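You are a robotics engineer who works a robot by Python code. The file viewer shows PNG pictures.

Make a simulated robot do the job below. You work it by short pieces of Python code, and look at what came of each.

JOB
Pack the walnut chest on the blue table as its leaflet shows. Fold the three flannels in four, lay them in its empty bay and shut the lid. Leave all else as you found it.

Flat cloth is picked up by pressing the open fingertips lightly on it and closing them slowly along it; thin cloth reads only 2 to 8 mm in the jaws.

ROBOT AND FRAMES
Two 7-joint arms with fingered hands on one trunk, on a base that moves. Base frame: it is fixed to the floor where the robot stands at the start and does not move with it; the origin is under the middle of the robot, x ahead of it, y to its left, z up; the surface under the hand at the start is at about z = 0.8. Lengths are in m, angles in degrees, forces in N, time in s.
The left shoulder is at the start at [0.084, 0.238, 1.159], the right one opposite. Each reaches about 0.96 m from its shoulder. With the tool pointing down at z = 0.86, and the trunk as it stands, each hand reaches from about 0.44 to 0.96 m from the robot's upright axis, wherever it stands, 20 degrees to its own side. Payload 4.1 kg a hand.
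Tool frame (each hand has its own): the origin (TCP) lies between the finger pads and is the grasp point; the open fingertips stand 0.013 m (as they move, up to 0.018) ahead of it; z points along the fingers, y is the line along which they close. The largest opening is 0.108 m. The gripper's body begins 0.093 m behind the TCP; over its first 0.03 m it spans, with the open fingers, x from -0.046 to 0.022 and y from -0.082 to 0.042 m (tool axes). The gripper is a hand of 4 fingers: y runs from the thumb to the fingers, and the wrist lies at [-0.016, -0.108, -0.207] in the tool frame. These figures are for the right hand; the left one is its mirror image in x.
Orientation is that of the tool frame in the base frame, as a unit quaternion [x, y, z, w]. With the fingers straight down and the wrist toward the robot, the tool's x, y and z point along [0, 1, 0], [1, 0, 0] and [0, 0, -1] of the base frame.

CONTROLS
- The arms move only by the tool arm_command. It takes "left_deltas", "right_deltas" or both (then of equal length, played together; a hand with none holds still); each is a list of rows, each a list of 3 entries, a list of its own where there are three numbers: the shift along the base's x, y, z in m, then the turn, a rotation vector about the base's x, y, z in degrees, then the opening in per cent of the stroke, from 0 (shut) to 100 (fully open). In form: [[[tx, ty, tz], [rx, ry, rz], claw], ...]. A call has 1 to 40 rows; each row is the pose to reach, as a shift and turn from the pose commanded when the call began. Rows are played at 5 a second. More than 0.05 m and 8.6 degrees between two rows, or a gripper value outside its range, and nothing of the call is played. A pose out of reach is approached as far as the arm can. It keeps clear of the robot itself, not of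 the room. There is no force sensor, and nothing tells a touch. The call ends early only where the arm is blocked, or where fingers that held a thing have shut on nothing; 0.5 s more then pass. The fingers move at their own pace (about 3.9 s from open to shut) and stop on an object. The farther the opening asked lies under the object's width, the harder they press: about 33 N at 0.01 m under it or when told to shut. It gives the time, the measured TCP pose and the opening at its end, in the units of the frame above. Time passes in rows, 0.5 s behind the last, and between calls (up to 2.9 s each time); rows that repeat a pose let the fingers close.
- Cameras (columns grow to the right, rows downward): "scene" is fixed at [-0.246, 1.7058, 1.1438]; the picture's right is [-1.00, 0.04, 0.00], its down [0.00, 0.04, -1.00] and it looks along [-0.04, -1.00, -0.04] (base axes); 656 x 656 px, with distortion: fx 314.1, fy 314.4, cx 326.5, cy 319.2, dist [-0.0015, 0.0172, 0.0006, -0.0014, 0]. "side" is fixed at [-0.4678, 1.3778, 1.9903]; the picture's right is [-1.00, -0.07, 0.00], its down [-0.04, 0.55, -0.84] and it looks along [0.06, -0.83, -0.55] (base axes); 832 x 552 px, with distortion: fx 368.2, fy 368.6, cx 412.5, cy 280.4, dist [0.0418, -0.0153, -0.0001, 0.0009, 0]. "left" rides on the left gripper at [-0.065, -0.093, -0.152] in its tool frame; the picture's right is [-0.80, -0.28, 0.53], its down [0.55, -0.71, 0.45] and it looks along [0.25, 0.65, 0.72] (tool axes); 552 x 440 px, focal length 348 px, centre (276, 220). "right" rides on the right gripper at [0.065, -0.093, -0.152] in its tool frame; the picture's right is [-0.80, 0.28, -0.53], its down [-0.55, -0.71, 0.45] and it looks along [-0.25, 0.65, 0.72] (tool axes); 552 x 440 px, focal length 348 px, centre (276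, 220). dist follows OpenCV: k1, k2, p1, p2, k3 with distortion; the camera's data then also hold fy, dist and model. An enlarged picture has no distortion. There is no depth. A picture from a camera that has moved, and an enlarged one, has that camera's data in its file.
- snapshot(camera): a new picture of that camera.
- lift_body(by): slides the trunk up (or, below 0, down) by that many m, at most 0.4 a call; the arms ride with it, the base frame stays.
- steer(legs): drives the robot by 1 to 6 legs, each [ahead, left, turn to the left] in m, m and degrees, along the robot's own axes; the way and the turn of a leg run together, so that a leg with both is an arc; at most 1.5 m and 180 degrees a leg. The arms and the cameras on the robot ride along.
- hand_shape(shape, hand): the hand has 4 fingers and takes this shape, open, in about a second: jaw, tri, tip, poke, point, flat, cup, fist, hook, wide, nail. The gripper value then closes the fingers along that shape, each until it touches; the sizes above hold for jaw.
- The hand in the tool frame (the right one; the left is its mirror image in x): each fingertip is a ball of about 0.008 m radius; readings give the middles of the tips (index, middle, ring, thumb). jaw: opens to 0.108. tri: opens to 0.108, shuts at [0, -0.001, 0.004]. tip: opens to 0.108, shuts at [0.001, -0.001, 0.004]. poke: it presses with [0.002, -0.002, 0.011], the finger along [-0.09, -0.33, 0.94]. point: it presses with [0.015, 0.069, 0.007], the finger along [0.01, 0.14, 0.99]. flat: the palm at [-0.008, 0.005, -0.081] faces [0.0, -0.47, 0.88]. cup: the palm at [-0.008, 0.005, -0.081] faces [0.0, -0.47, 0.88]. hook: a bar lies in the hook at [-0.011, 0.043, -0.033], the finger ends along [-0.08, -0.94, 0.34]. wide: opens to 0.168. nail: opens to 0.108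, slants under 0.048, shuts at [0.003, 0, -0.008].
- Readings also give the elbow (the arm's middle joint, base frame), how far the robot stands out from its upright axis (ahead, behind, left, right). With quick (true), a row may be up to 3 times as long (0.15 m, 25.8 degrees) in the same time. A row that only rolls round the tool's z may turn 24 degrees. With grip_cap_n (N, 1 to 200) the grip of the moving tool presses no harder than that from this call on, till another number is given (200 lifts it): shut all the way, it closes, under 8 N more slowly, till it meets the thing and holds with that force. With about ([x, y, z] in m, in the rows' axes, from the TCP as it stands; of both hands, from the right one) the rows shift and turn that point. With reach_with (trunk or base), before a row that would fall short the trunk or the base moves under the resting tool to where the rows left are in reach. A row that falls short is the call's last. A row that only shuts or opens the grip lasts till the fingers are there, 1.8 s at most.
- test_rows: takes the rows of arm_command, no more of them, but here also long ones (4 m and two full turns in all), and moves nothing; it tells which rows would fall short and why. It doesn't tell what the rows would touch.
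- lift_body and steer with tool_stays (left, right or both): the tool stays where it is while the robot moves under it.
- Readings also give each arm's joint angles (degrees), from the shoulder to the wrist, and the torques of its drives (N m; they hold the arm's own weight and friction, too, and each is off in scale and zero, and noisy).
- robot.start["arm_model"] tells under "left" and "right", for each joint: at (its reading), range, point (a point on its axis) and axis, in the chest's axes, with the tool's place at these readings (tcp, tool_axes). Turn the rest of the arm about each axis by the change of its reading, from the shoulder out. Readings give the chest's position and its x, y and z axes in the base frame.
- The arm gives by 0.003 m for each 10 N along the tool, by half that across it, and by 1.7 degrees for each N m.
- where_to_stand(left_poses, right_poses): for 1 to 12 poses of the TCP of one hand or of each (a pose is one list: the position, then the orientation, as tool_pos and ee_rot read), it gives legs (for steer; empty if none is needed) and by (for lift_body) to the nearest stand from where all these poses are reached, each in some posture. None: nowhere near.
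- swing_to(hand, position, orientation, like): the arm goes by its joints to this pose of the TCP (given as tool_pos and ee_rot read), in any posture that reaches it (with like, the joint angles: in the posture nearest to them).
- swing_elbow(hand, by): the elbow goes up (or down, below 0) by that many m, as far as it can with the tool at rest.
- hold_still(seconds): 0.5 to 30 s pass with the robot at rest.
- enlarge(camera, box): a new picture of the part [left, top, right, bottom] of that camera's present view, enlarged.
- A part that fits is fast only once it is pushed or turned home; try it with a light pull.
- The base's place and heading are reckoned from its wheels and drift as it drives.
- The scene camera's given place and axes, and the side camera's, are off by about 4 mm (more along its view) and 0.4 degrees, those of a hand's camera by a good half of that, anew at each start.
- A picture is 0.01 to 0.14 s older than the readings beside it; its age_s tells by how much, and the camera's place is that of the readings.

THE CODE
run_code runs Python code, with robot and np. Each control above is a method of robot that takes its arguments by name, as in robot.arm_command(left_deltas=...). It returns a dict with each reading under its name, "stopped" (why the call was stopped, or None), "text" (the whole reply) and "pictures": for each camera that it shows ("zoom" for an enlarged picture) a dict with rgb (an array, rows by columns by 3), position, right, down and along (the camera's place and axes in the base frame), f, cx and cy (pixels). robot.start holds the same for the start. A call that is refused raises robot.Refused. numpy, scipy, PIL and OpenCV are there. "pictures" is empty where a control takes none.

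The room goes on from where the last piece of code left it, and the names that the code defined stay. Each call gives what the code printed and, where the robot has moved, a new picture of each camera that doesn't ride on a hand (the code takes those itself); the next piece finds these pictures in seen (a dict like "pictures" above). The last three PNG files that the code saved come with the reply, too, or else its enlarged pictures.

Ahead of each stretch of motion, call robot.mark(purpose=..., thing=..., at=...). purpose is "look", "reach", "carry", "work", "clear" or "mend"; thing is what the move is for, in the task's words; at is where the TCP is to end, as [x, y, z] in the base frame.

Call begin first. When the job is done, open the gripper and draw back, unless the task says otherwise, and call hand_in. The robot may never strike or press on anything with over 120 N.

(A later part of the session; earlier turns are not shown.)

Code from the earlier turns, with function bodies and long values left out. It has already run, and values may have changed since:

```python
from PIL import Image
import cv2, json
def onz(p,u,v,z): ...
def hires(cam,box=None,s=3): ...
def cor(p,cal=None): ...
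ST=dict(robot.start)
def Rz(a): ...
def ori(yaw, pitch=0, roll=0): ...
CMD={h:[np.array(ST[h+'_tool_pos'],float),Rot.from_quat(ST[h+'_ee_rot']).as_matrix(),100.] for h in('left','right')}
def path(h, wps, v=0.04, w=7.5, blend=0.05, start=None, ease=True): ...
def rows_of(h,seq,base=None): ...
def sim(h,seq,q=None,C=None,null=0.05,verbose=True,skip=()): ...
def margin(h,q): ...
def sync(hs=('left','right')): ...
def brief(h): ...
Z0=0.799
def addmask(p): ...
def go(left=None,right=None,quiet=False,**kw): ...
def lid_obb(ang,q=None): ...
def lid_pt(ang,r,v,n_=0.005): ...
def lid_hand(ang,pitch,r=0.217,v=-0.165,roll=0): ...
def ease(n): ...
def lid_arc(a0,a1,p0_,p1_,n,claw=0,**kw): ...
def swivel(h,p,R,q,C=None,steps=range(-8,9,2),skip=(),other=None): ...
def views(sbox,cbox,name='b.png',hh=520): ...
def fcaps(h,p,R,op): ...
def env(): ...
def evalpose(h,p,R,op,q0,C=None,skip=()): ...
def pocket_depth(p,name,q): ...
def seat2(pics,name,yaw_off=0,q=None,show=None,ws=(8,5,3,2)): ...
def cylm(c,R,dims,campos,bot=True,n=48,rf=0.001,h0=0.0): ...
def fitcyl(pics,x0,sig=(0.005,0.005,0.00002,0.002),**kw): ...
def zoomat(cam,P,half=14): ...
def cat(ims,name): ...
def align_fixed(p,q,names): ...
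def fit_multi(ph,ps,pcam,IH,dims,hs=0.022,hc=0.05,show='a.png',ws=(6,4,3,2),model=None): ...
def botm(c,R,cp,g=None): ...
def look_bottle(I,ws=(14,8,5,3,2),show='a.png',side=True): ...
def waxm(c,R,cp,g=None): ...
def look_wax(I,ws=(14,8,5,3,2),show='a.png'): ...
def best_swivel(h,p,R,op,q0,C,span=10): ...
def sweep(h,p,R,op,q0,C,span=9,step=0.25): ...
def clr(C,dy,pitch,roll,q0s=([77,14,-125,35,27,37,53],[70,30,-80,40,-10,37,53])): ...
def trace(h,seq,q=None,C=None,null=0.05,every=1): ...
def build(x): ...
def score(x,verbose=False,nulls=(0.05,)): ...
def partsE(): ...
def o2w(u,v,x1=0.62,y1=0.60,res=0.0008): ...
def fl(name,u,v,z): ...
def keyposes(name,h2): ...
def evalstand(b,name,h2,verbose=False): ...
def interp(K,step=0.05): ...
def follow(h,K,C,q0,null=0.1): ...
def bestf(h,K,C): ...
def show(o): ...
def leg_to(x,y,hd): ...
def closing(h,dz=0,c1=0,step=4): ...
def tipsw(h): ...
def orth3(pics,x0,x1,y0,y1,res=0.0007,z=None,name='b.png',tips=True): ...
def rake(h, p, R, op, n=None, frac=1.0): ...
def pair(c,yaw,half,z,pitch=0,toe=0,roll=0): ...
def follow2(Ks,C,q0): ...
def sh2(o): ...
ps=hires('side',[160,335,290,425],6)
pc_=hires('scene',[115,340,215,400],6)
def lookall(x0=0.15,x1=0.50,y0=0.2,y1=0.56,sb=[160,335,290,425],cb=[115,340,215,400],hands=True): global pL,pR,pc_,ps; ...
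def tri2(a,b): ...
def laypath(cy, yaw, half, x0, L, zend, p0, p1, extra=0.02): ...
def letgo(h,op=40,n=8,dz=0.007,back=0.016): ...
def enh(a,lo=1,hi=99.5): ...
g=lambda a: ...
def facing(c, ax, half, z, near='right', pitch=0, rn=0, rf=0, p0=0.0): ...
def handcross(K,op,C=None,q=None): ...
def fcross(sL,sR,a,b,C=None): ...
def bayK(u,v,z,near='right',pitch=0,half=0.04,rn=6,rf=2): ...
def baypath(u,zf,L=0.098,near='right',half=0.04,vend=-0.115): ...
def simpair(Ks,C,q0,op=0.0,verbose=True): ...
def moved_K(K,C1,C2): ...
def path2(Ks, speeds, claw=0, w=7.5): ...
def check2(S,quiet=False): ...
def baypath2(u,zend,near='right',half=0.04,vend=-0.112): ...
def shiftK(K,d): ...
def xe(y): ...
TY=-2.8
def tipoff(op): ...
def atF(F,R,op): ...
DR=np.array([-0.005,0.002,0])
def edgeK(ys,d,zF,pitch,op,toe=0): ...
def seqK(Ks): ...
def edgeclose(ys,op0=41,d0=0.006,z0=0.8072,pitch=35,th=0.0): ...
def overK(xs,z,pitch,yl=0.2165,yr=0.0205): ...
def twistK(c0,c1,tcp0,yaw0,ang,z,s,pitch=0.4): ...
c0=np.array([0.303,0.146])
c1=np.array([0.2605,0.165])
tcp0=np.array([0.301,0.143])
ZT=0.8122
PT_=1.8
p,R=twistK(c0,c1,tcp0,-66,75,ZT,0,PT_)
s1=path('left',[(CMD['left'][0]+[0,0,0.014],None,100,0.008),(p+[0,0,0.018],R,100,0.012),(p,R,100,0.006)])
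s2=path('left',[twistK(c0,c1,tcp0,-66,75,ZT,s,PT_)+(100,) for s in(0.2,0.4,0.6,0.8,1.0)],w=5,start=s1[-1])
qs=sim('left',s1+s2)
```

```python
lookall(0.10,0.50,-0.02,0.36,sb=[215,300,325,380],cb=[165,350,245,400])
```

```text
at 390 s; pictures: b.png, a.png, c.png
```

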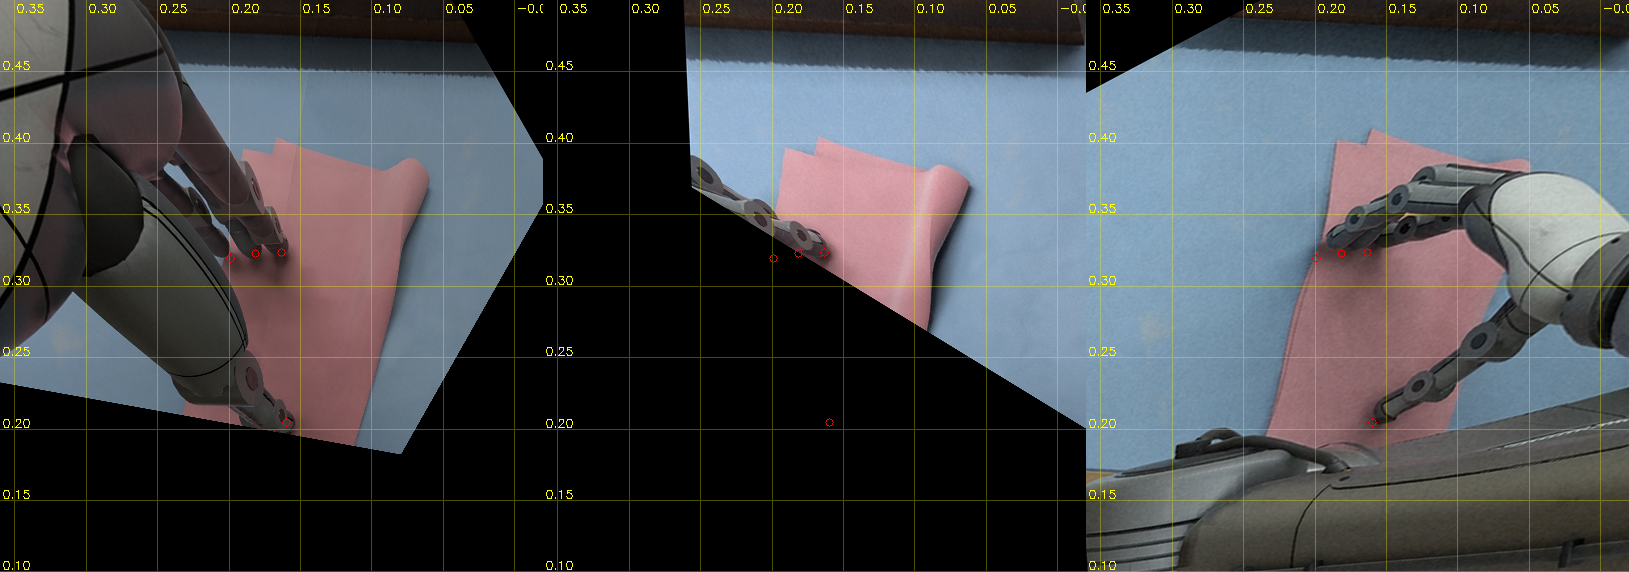

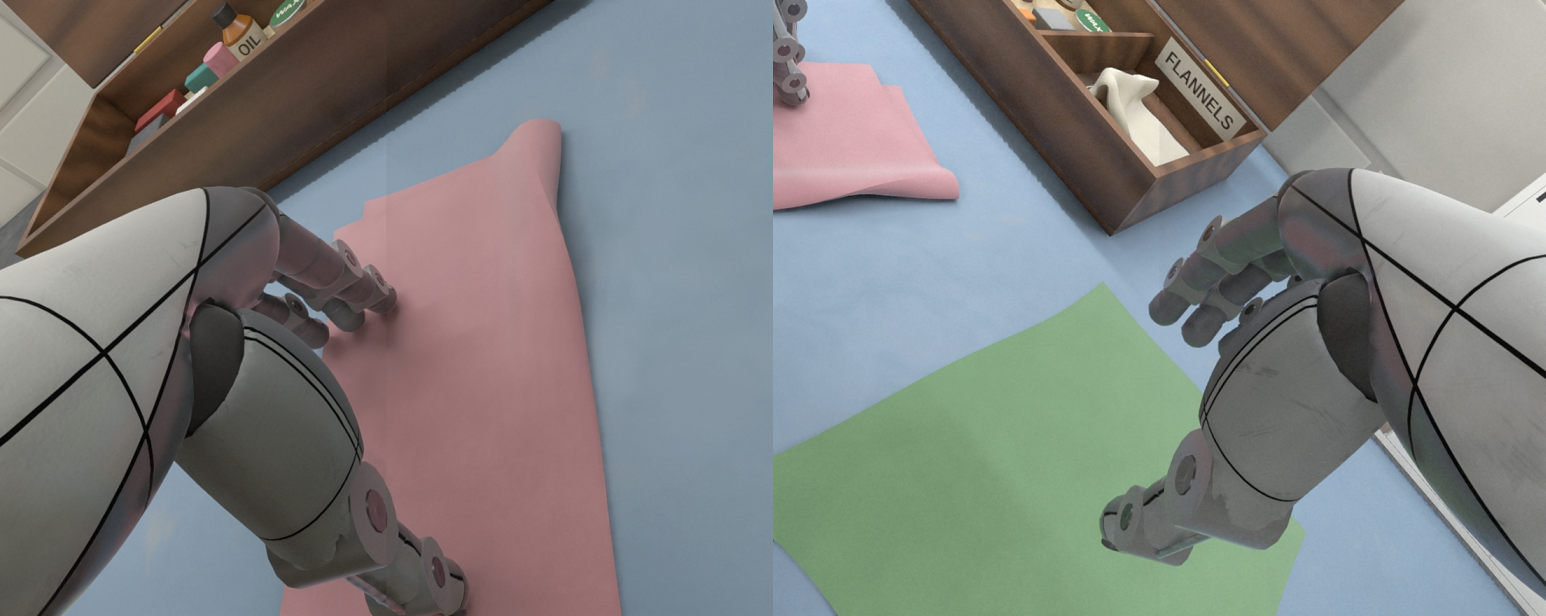

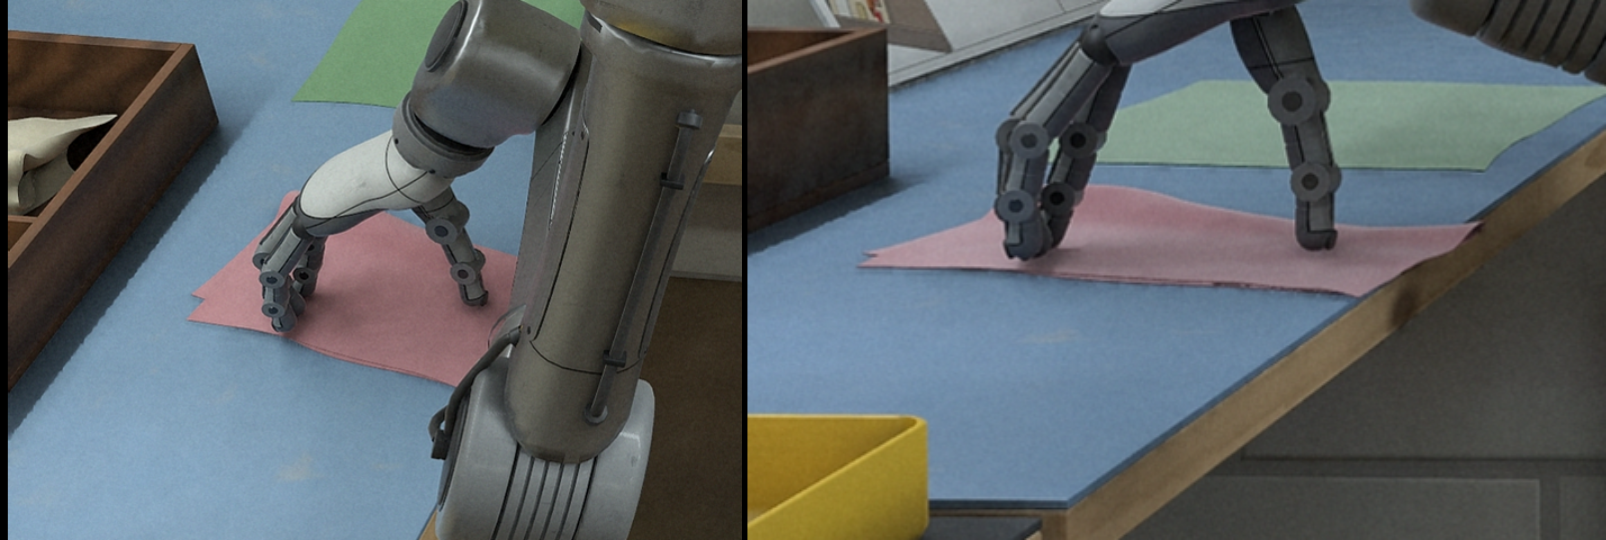

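```python
pz=hires('scene',[200,362,240,392],6)
Image.fromarray(cv2.resize(pz['rgb'],None,fx=4,fy=4,interpolation=cv2.INTER_CUBIC)).save('a.png')
print(pc_['rgb'].shape, ps['rgb'].shape)
sc=540/pc_['rgb'].shape[0]
for nm,(u,v) in dict(nearL=(1356,294),nearR=(1480,224),farLlow=(858,265),farLtop=(866,255),e1=(1060,503),e2=(1600,118)).items():
    print(nm,onz(cor(pc_),(u-int(ps['rgb'].shape[1]*540/ps['rgb'].shape[0]))/sc,v/sc,Z0+0.002))
print(xe(0.18),TY,DR)
```

```text
(300, 480, 3) (480, 660, 3)
nearL [0.16721474 0.24254397 0.801     ]
nearR [0.14969708 0.10054223 0.801     ]
farLlow [0.40154747 0.18453688 0.801     ]
farLtop [0.4065761  0.16439379 0.801     ]
e1 [0.17992881 0.54814481 0.801     ]
e2 [ 0.15266183 -0.17653127  0.801     ]
0.1625 -2.8 [-0.005  0.002  0.   ]
at 392 s; pictures: a.png
```

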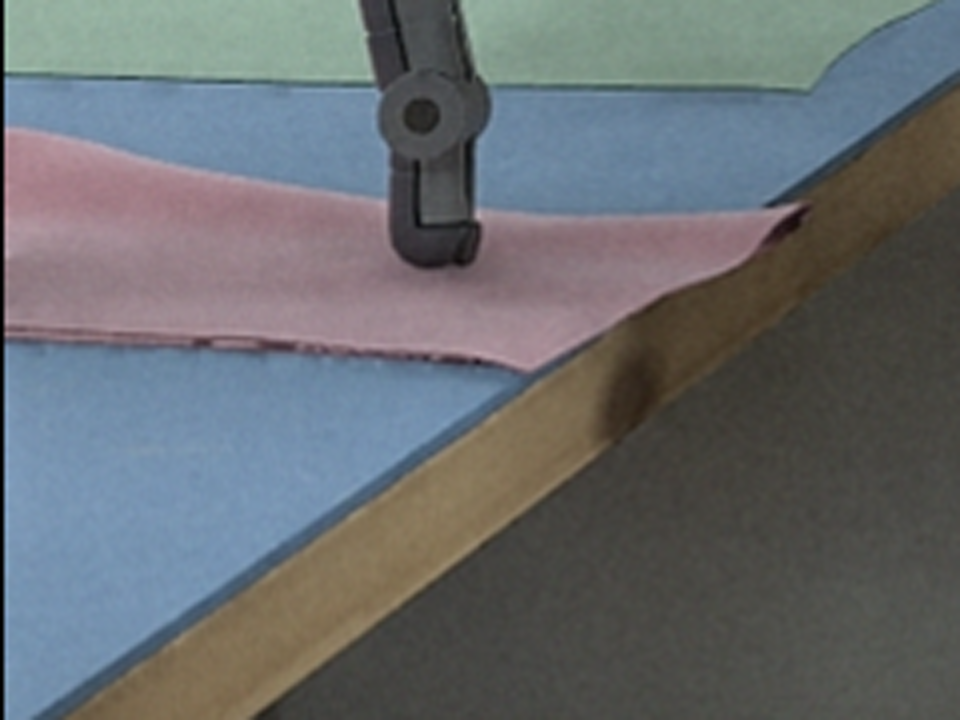

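```python
c0=np.array([0.153,0.182]); c1=c0+np.array([-0.016,0.0])
tcp0=CMD['left'][0][:2].copy()
S=[(*twistK(c0,c1,tcp0,9,8,0.8122,s,1.8),100.) for s in (0.08,0.25,0.5,0.75,0.92,1.0)]
print(S[-1][0]); qs=sim('left',S); print(robot.test_rows(left_deltas=rows_of('left',S))['text'][:300])
print(tipsw('left'))
```

```text
[0.24855366 0.17777585 0.8122    ]
left 6 rows ikerr 0.0 q [  9.  18. -62. 108. -23. -93.  84.] elbow [-0.04  0.45  0.97] {'table': (-0.001, 'th', 0)}
every row is in reach
left fingertips at the last pose, as now bent (base frame): [[0.308, 0.187, 0.81], [0.305, 0.205, 0.811], [0.299, 0.223, 0.814], [0.191, 0.168, 0.809]]
[[0.32347471 0.16281696 0.81013279]
 [0.32226835 0.18115585 0.81083979]
 [0.3187508  0.19883147 0.81458135]
 [0.20438016 0.15953094 0.80986594]]
at 394 s; pictures: scene, side
```

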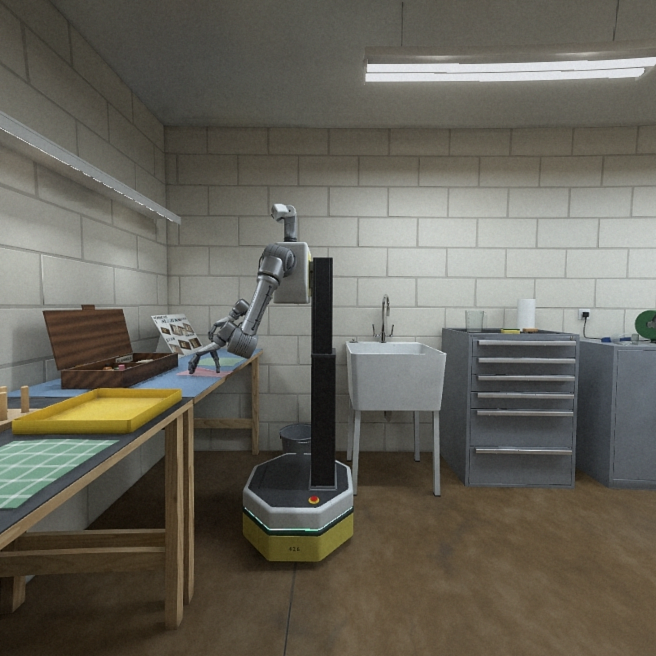

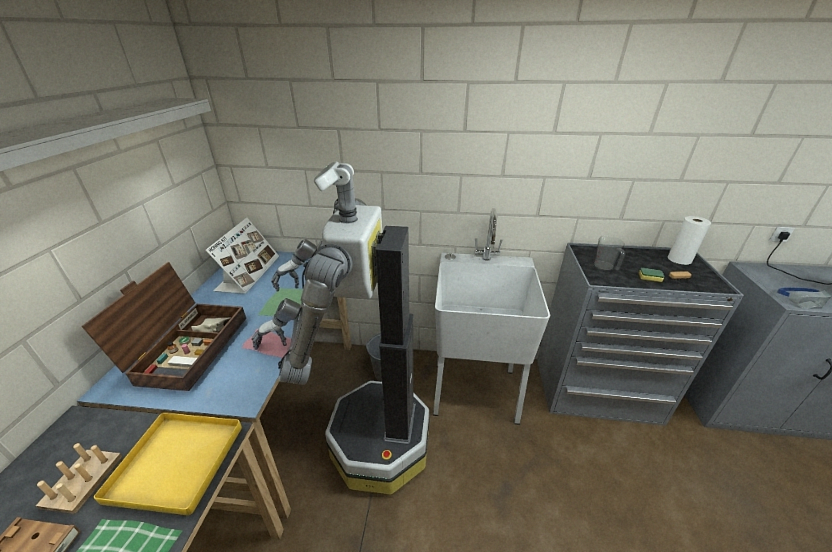

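```python
ys={'left':0.180}
K1=edgeK(ys,0.010,0.856,35,48)
pend=S[-1][0]
S2=path('left',[(pend+[-0.002,0,0.028],ori(15,4),92,0.02),(np.array([0.185,0.18,0.856]),ori(4,22),62,0.04),(K1['left'][0],K1['left'][1],48,0.03)],start=list(S[-1]))
for p,R,c in S2: print(p.round(3),round(c),'F',(p+R@tipoff(c)[0]).round(3),'T',(p+R@tipoff(c)[1]).round(3))
sim('left',S+S2); print(robot.test_rows(left_deltas=rows_of('left',S+S2))['text'][:100])
```

```text
[0.248 0.178 0.817] 99 F [0.307 0.195 0.815] T [0.19  0.16  0.812]
[0.246 0.178 0.828] 95 F [0.303 0.194 0.827] T [0.189 0.162 0.821]
[0.237 0.178 0.84 ] 88 F [0.291 0.191 0.842] T [0.183 0.165 0.83 ]
[0.22  0.179 0.847] 79 F [0.269 0.188 0.853] T [0.172 0.17  0.834]
[0.2   0.179 0.852] 69 F [0.244 0.185 0.861] T [0.158 0.174 0.835]
[0.179 0.18  0.852] 61 F [0.218 0.183 0.864] T [0.143 0.178 0.833]
[0.158 0.182 0.847] 54 F [0.192 0.182 0.861] T [0.127 0.182 0.826]
[0.143 0.183 0.842] 50 F [0.174 0.182 0.858] T [0.116 0.184 0.82 ]
[0.137 0.183 0.84 ] 48 F [0.167 0.182 0.856] T [0.111 0.184 0.818]
left 15 rows ikerr 0.0 q [ -8.  30. -74. 108. -75. -71.  98.] elbow [-0.16  0.53  0.99] {'table': (-0.001, 'th', 0)}
every row is in reach
left fingertips at the last pose, as now bent (base frame): [[0.188, 0.172, 0.
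at 396 s; pictures: scene, side
```

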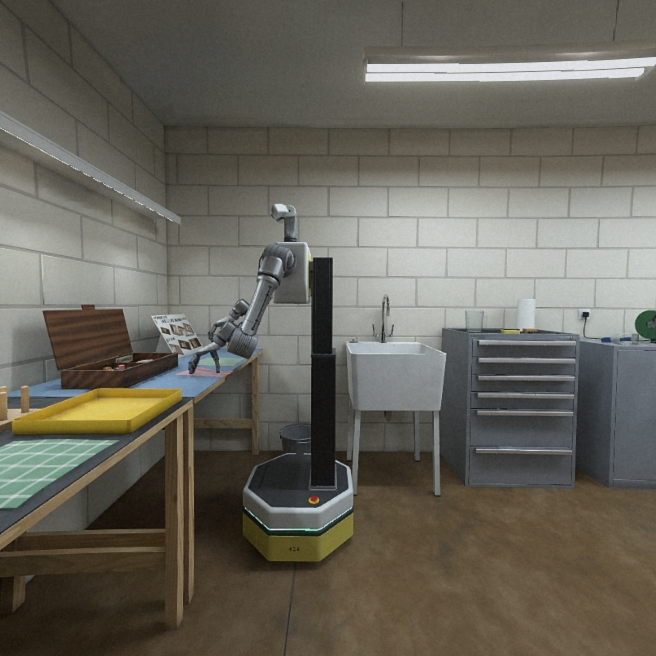

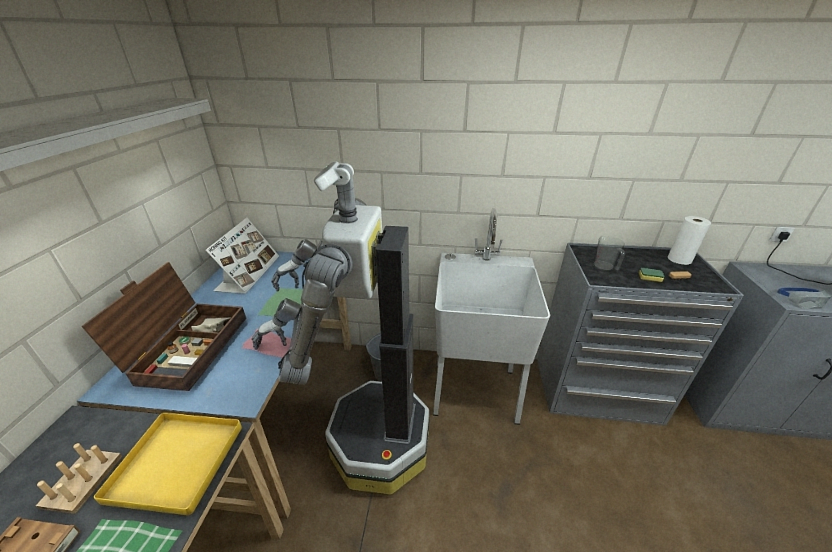

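```python
robot.mark(purpose='work',thing='pink flannel',at=[round(float(v),3) for v in S[-1][0]])
go(left=S+[S[-1]])
robot.mark(purpose='reach',thing='pink flannel',at=[round(float(v),3) for v in edgeK(ys,0.006,0.8072,35,41)['left'][0]])
go(left=S2)
lookall(0.08,0.48,-0.02,0.36,sb=[215,300,325,380],cb=[175,355,245,395])
```

```text
left t 397.6 pos [0.2485 0.1773 0.8135] err mm [-0.1 -0.5  1.3] deg [ 0.24 -0.13 -0.  ] open 0.0998 q [ 13.  21. -67. 110. -20. -95.  89.] elb [-0.009, 0.463, 0.979] trunk 1.334
left t 400.0 pos [0.1371 0.1828 0.8401] err mm [-0.2 -0.2  0.1] deg [0.11 0.18 0.03] open 0.0516 q [  6.  32. -92. 109. -67. -88. 104.] elb [-0.064, 0.539, 0.996] trunk 1.334
at 400 s; pictures: scene, side, b.png, a.png, c.png
```

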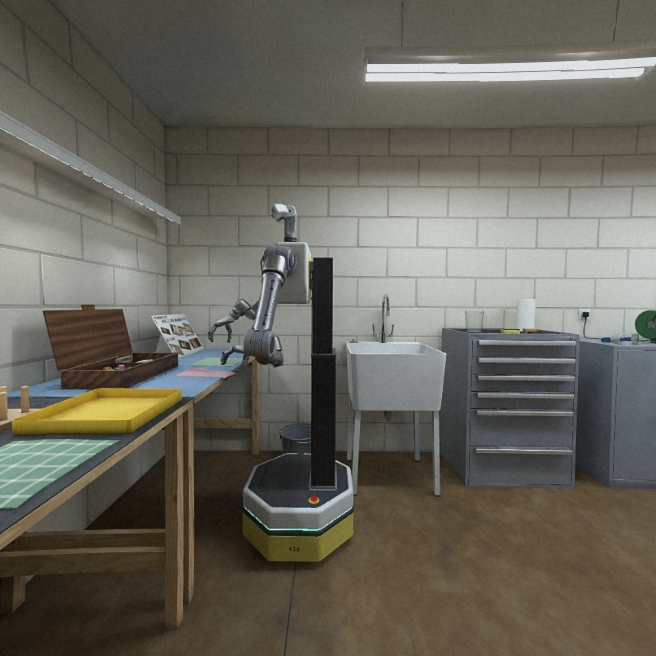

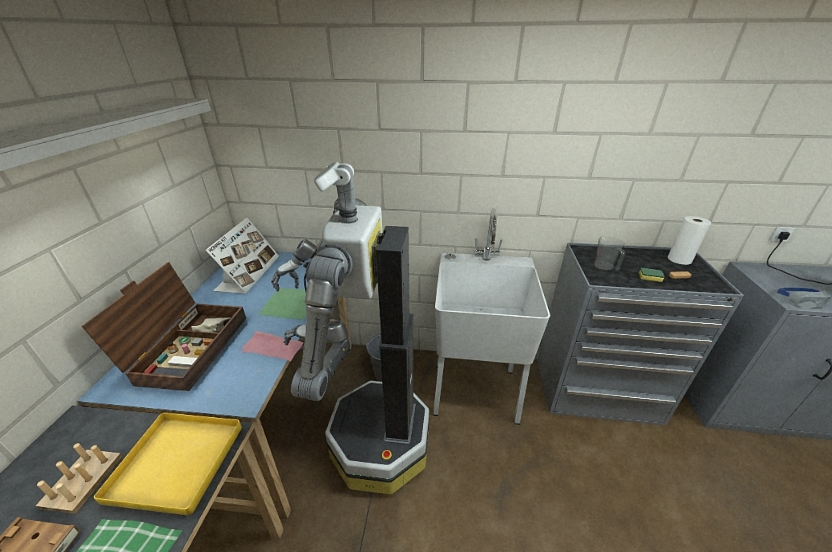

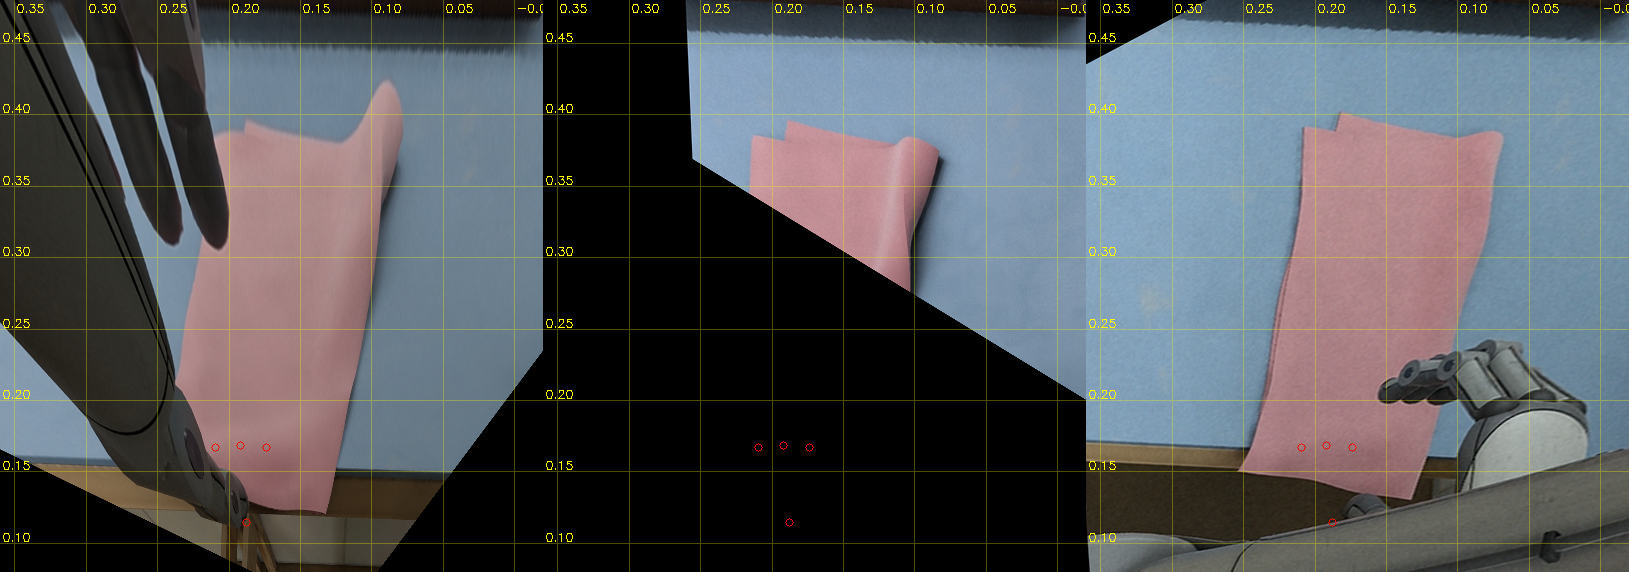

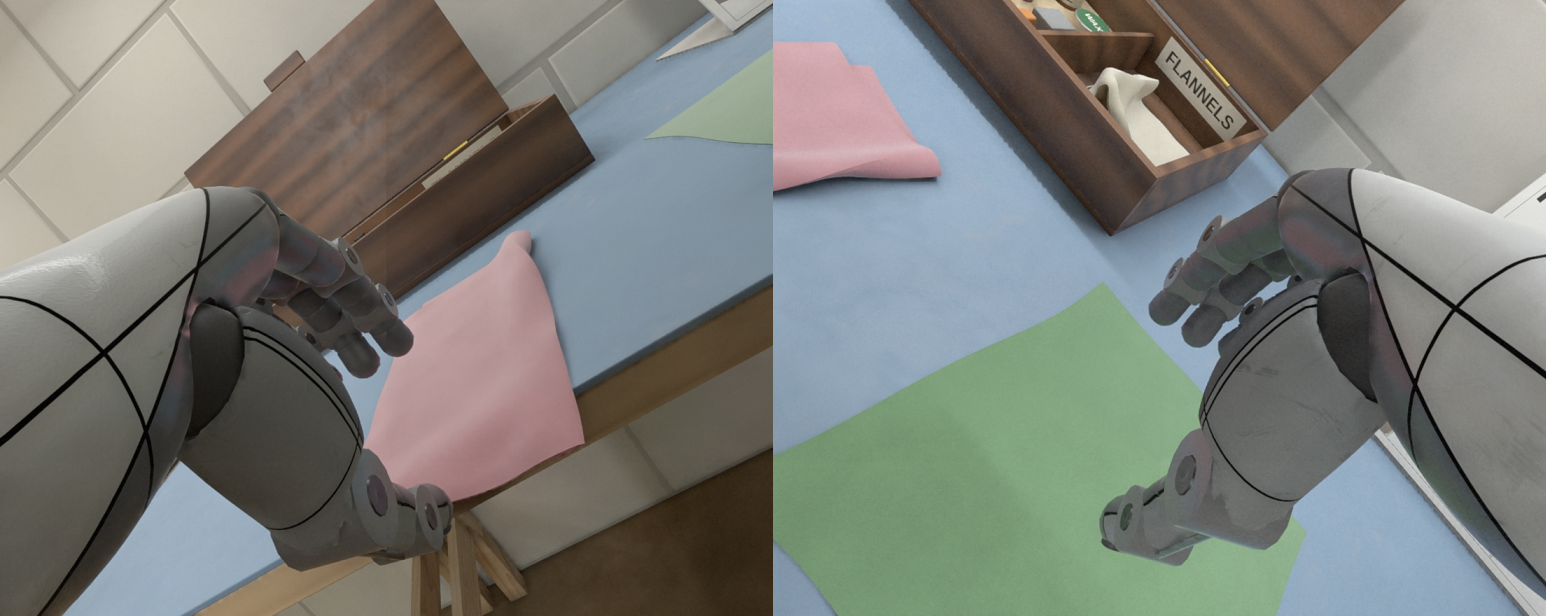

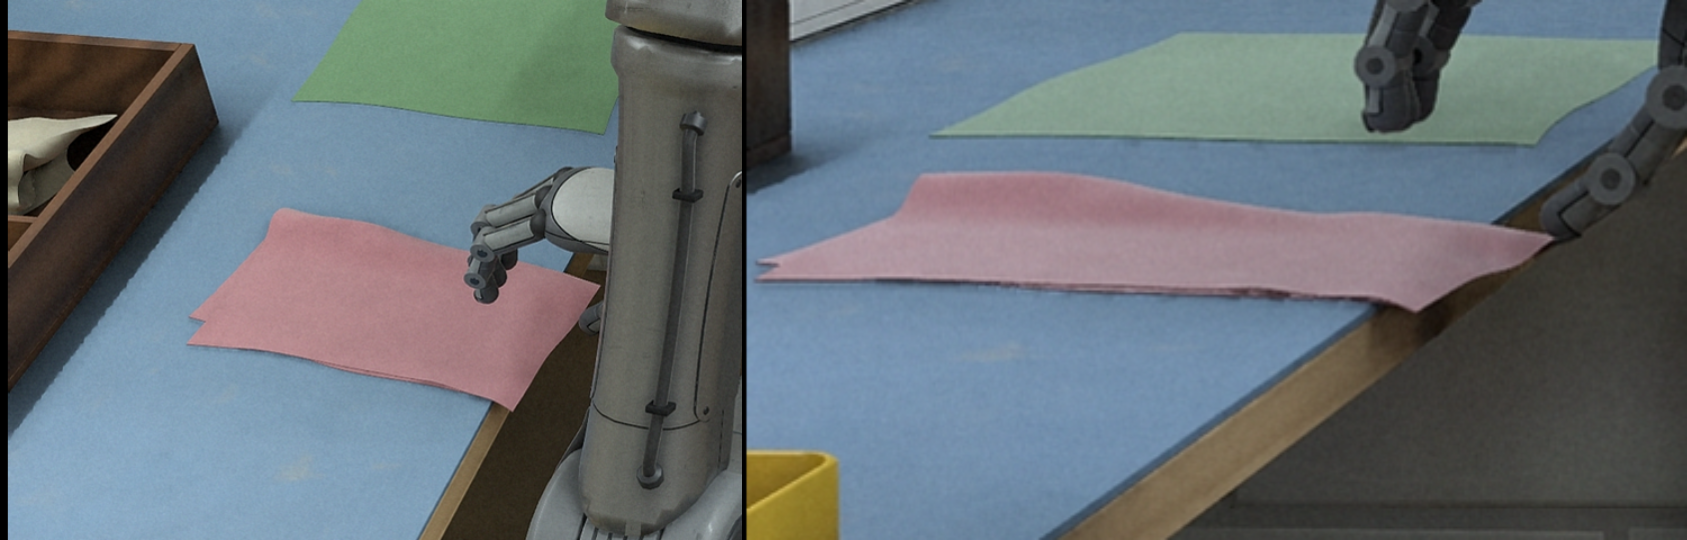

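```python
def edge1(h,y,yaw,d,zF,pitch,op):
    R=ori(yaw,pitch); a=np.radians(yaw); F=np.array([xe(y)+d*np.cos(a),y+d*np.sin(a),zF])+DR
    return (atF(F,R,op),R,float(op))
def close1(h,y,yaw,op0=41,d0=0.006,z0=0.8072,pitch=35):
    S=[edge1(h,y,yaw,d0+(0.001-d0)*(op0-op)/(op0-9),z0,pitch,op) for op in np.arange(op0-4,8,-4.0)]
    for o_,d,z in((4,-0.001,z0+0.002),(0,-0.002,z0+0.005),(0,-0.002,z0+0.006),(0,-0.002,z0+0.006)):
        p,R,_=edge1(h,y,yaw,d,z,pitch,o_); S.append((p,R,0.))
    return S
y=0.188; yw=-8.5
S=[edge1('left',0.182,-4,0.009,0.848,35,47),edge1('left',0.186,-7,0.008,0.830,35,45),edge1('left',y,yw,0.007,0.816,35,43),edge1('left',y,yw,0.006,0.8095,35,41),edge1('left',y,yw,0.006,0.808,35,41)]
S+=close1('left',y,yw,z0=0.808)
for p,R,c in S: print(p.round(3),round(c),'F',(p+R@tipoff(c)[0]).round(3),'T',(p+R@tipoff(c)[1]).round(3))
sim('left',S); t_=robot.test_rows(left_deltas=rows_of('left',S))['text']; print(t_[:60])
if t_.startswith('every'):
    go(left=S,grip_cap_n=14)
    lookall(0.08,0.48,-0.02,0.36,sb=[215,300,325,380],cb=[175,355,245,395])
```

```text
[0.137 0.185 0.832] 47 F [0.167 0.183 0.848] T [0.111 0.187 0.811]
[0.137 0.191 0.815] 45 F [0.166 0.187 0.83 ] T [0.113 0.194 0.794]
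[0.137 0.193 0.802] 43 F [0.165 0.189 0.816] T [0.114 0.197 0.781]
[0.137 0.193 0.796] 41 F [0.164 0.189 0.81 ] T [0.114 0.197 0.776]
[0.137 0.193 0.794] 41 F [0.164 0.189 0.808] T [0.114 0.197 0.774]
[0.138 0.193 0.795] 37 F [0.163 0.189 0.808] T [0.117 0.196 0.777]
[0.139 0.193 0.797] 33 F [0.163 0.189 0.808] T [0.12  0.196 0.779]
[0.14  0.193 0.798] 29 F [0.162 0.189 0.808] T [0.123 0.195 0.782]
[0.142 0.192 0.799] 25 F [0.161 0.189 0.808] T [0.126 0.195 0.784]
[0.143 0.192 0.8  ] 21 F [0.161 0.19  0.808] T [0.129 0.194 0.787]
[0.144 0.192 0.802] 17 F [0.16  0.19  0.808] T [0.132 0.194 0.789]
[0.145 0.192 0.803] 13 F [0.16  0.19  0.808] T [0.134 0.193 0.792]
[0.146 0.192 0.804] 9 F [0.159 0.19  0.808] T [0.137 0.193 0.794]
[0.146 0.192 0.808] 0 F [0.155 0.19  0.809] T [0.142 0.192 0.801]
[0.147 0.192 0.812] 0 F [0.156 0.19  0.813] T [0.142 0.192 0.805]
[0.147 0.192 0.813] 0 F [0.156 0.19  0.814] T [0.142 0.192 0.806]
[0.147 0.192 0.813] 0 F [0.156 0.19  0.814] T [0.142 0.192 0.806]
left 17 rows ikerr 0.0 q [ -4.  34. -76. 104. -75. -66. 104.] elbow [-0.13  0.55  1.  ] {'table': (0.003, 'fm', 4)}
every row is in reach
left fingertips at the last pose, as n
left t 403.9 pos [0.1464 0.1917 0.8136] err mm [-0.7  0.1  0.7] deg [-0.09 -0.07  0.4 ] open 0.0 q [  9.  36. -93. 105. -67. -81. 110.] elb [-0.05, 0.558, 1.011] trunk 1.335
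at 405 s; pictures: scene, side, b.png, a.png, c.png
```

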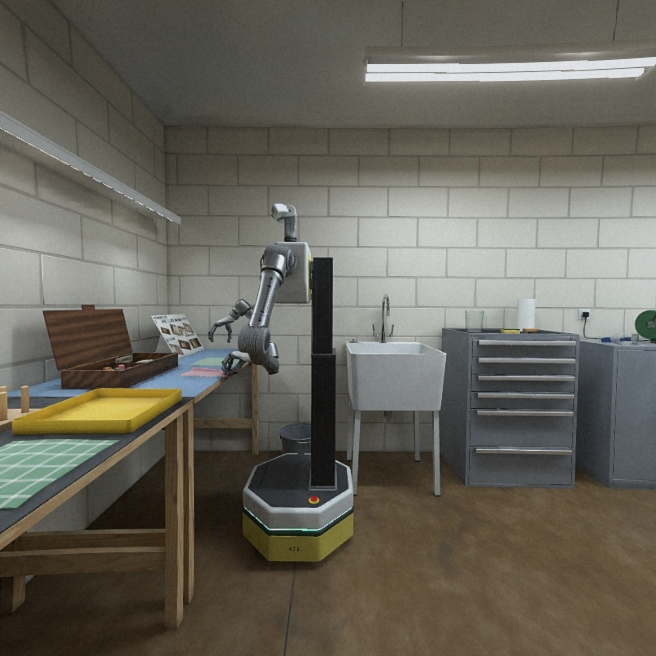

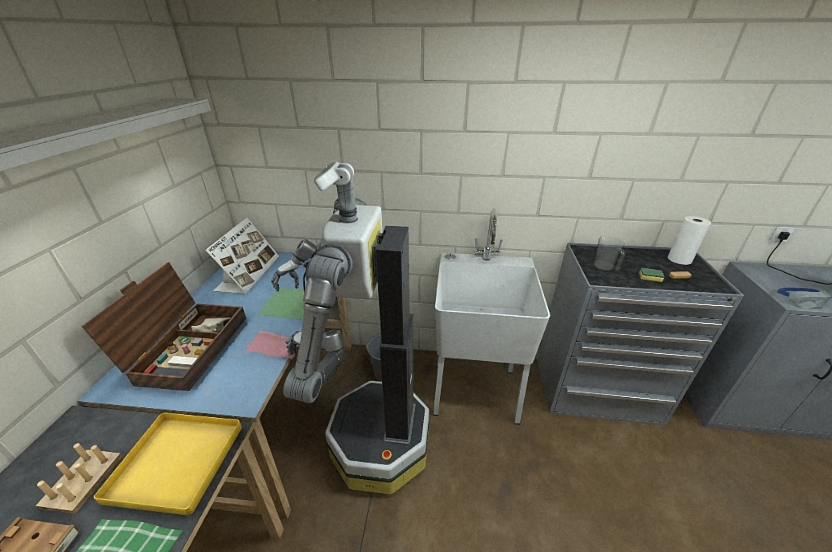

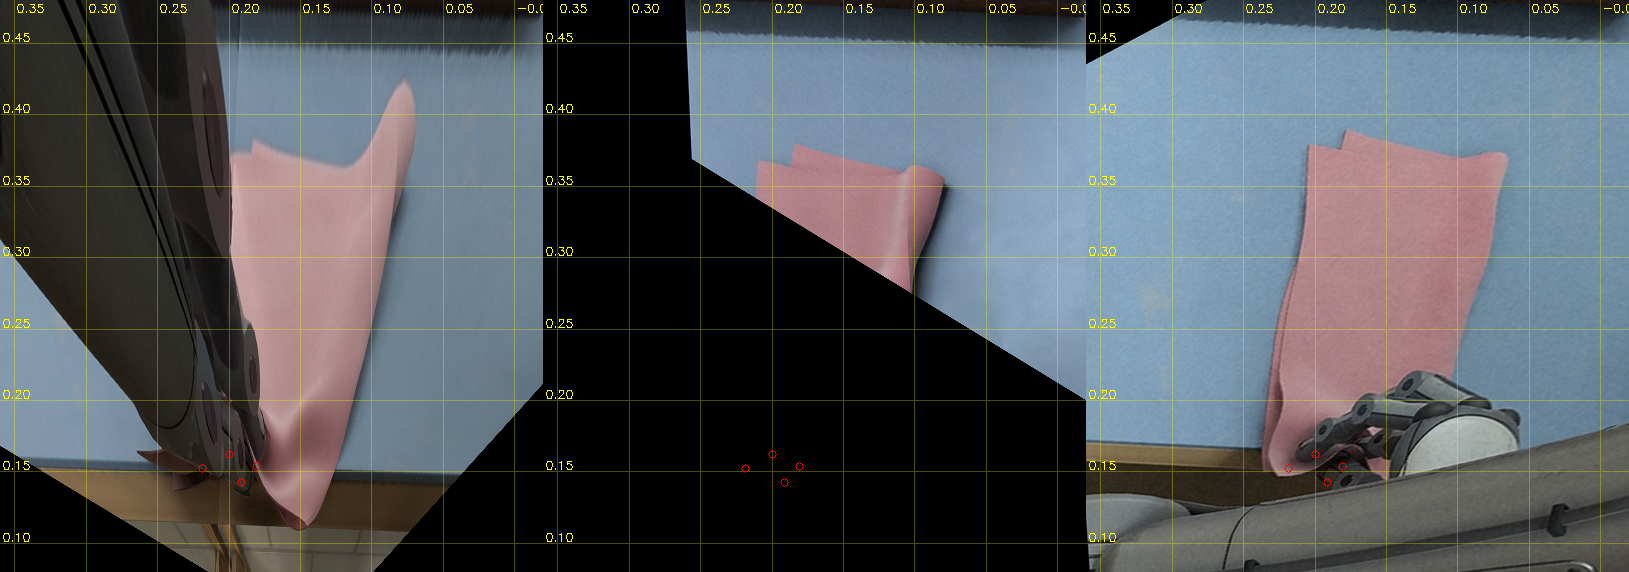

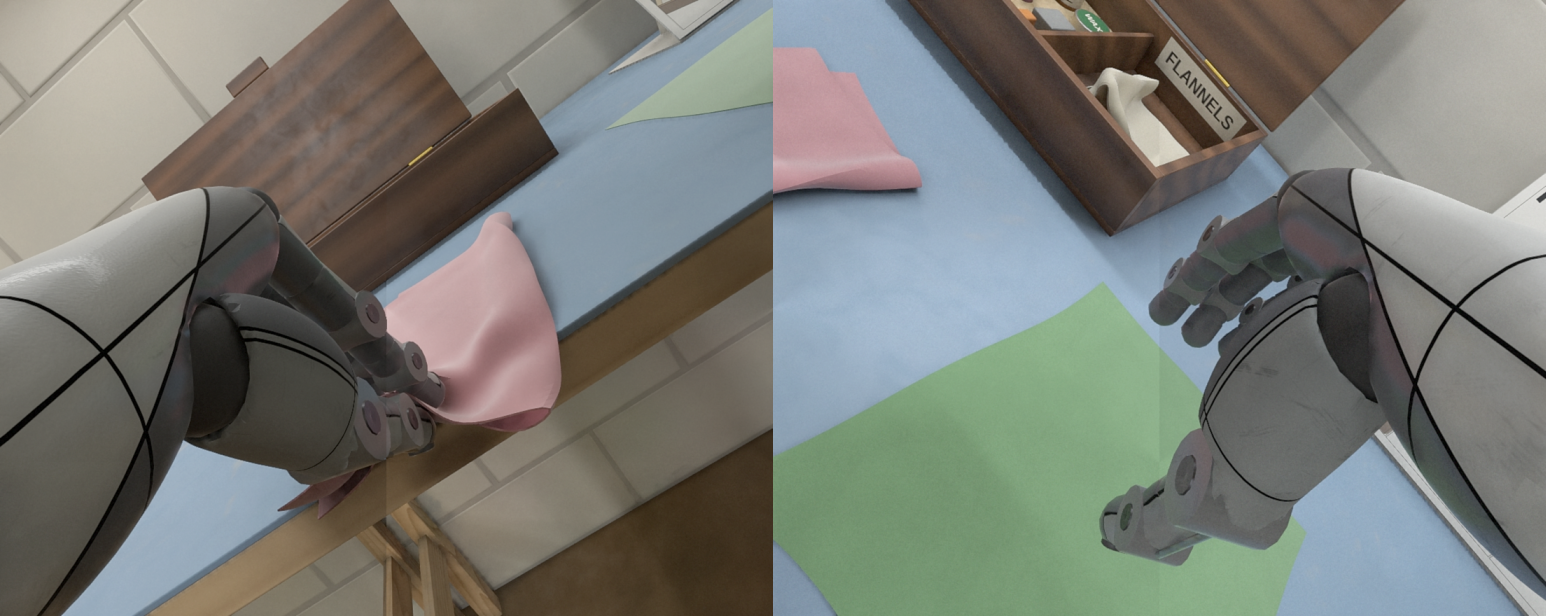

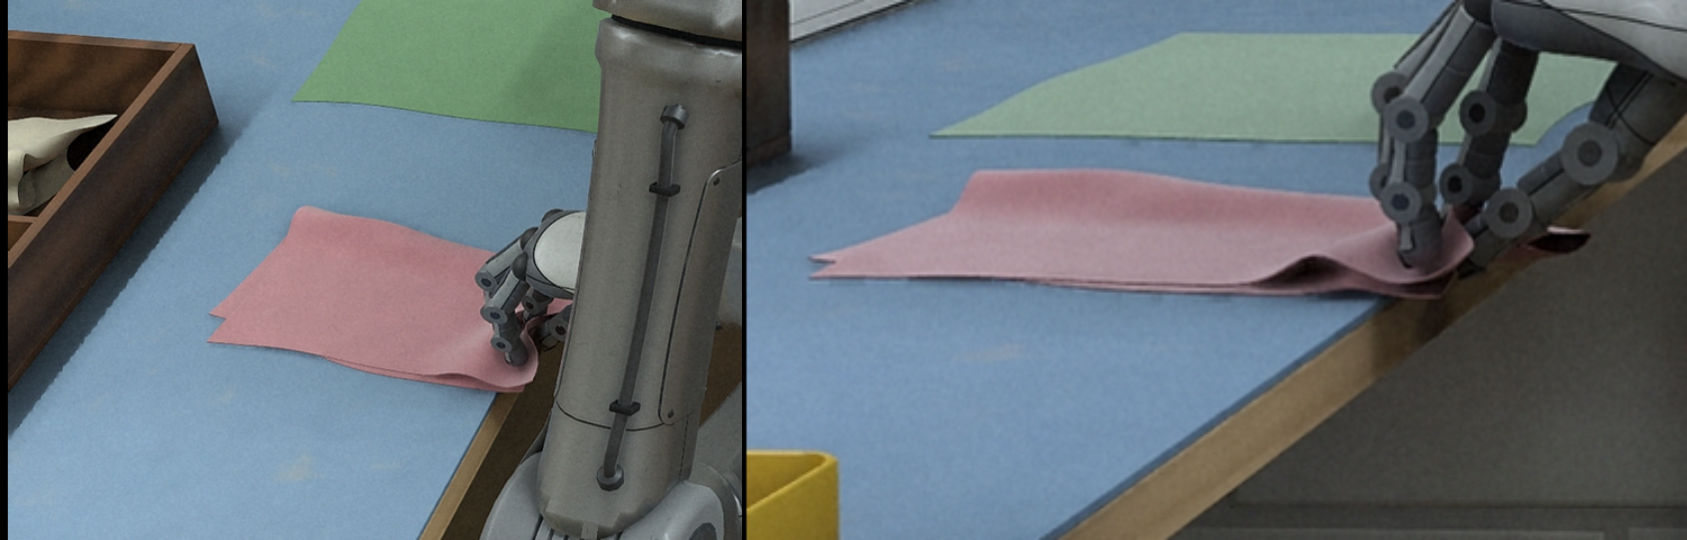

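```python
P0=np.array([0.147,0.192]); FE=np.array([0.362,0.149]); ax=(FE-P0)/np.linalg.norm(FE-P0); Lf=np.linalg.norm(FE-P0); print(Lf,np.degrees(np.arctan2(ax[1],ax[0])))
def fo(s,z,pitch,yaw=-9): return (np.r_[P0+ax*s,z],ori(yaw,pitch),0)
S=path('left',[(*fo(0.008,0.85,32),0.018),(*fo(0.053,0.884,22),0.025),(*fo(0.105,0.888,10),0.025),(*fo(0.155,0.866,0),0.025)])
sim('left',S); t_=robot.test_rows(left_deltas=rows_of('left',S))['text']; print(len(S),t_[:60])
if t_.startswith('every'):
    robot.mark(purpose='work',thing='pink flannel',at=[round(float(v),3) for v in fo(Lf-0.028,0.826,0)[0]])
    go(left=S)
    lookall(0.12,0.48,-0.02,0.32,sb=[215,300,325,380],cb=[175,350,245,395])
```

```text
0.21925783908448976 -11.309932474020217
left 11 rows ikerr 0.0 q [ 23.  29. -64. 116.  -2. -83.  69.] elbow [0.06 0.5  1.02] {'table': (0.016, 'fm', 0)}
11 every row is in reach
left fingertips at the last pose, as n
left t 408.3 pos [0.2985 0.1621 0.8663] err mm [-0.5  0.5  0.3] deg [-0.16  0.01  0.08] open 0.0 q [ 30.  33. -73. 118.   1. -83.  79.] elb [0.098, 0.521, 1.053] trunk 1.333
at 408 s; pictures: scene, side, b.png, a.png, c.png
```

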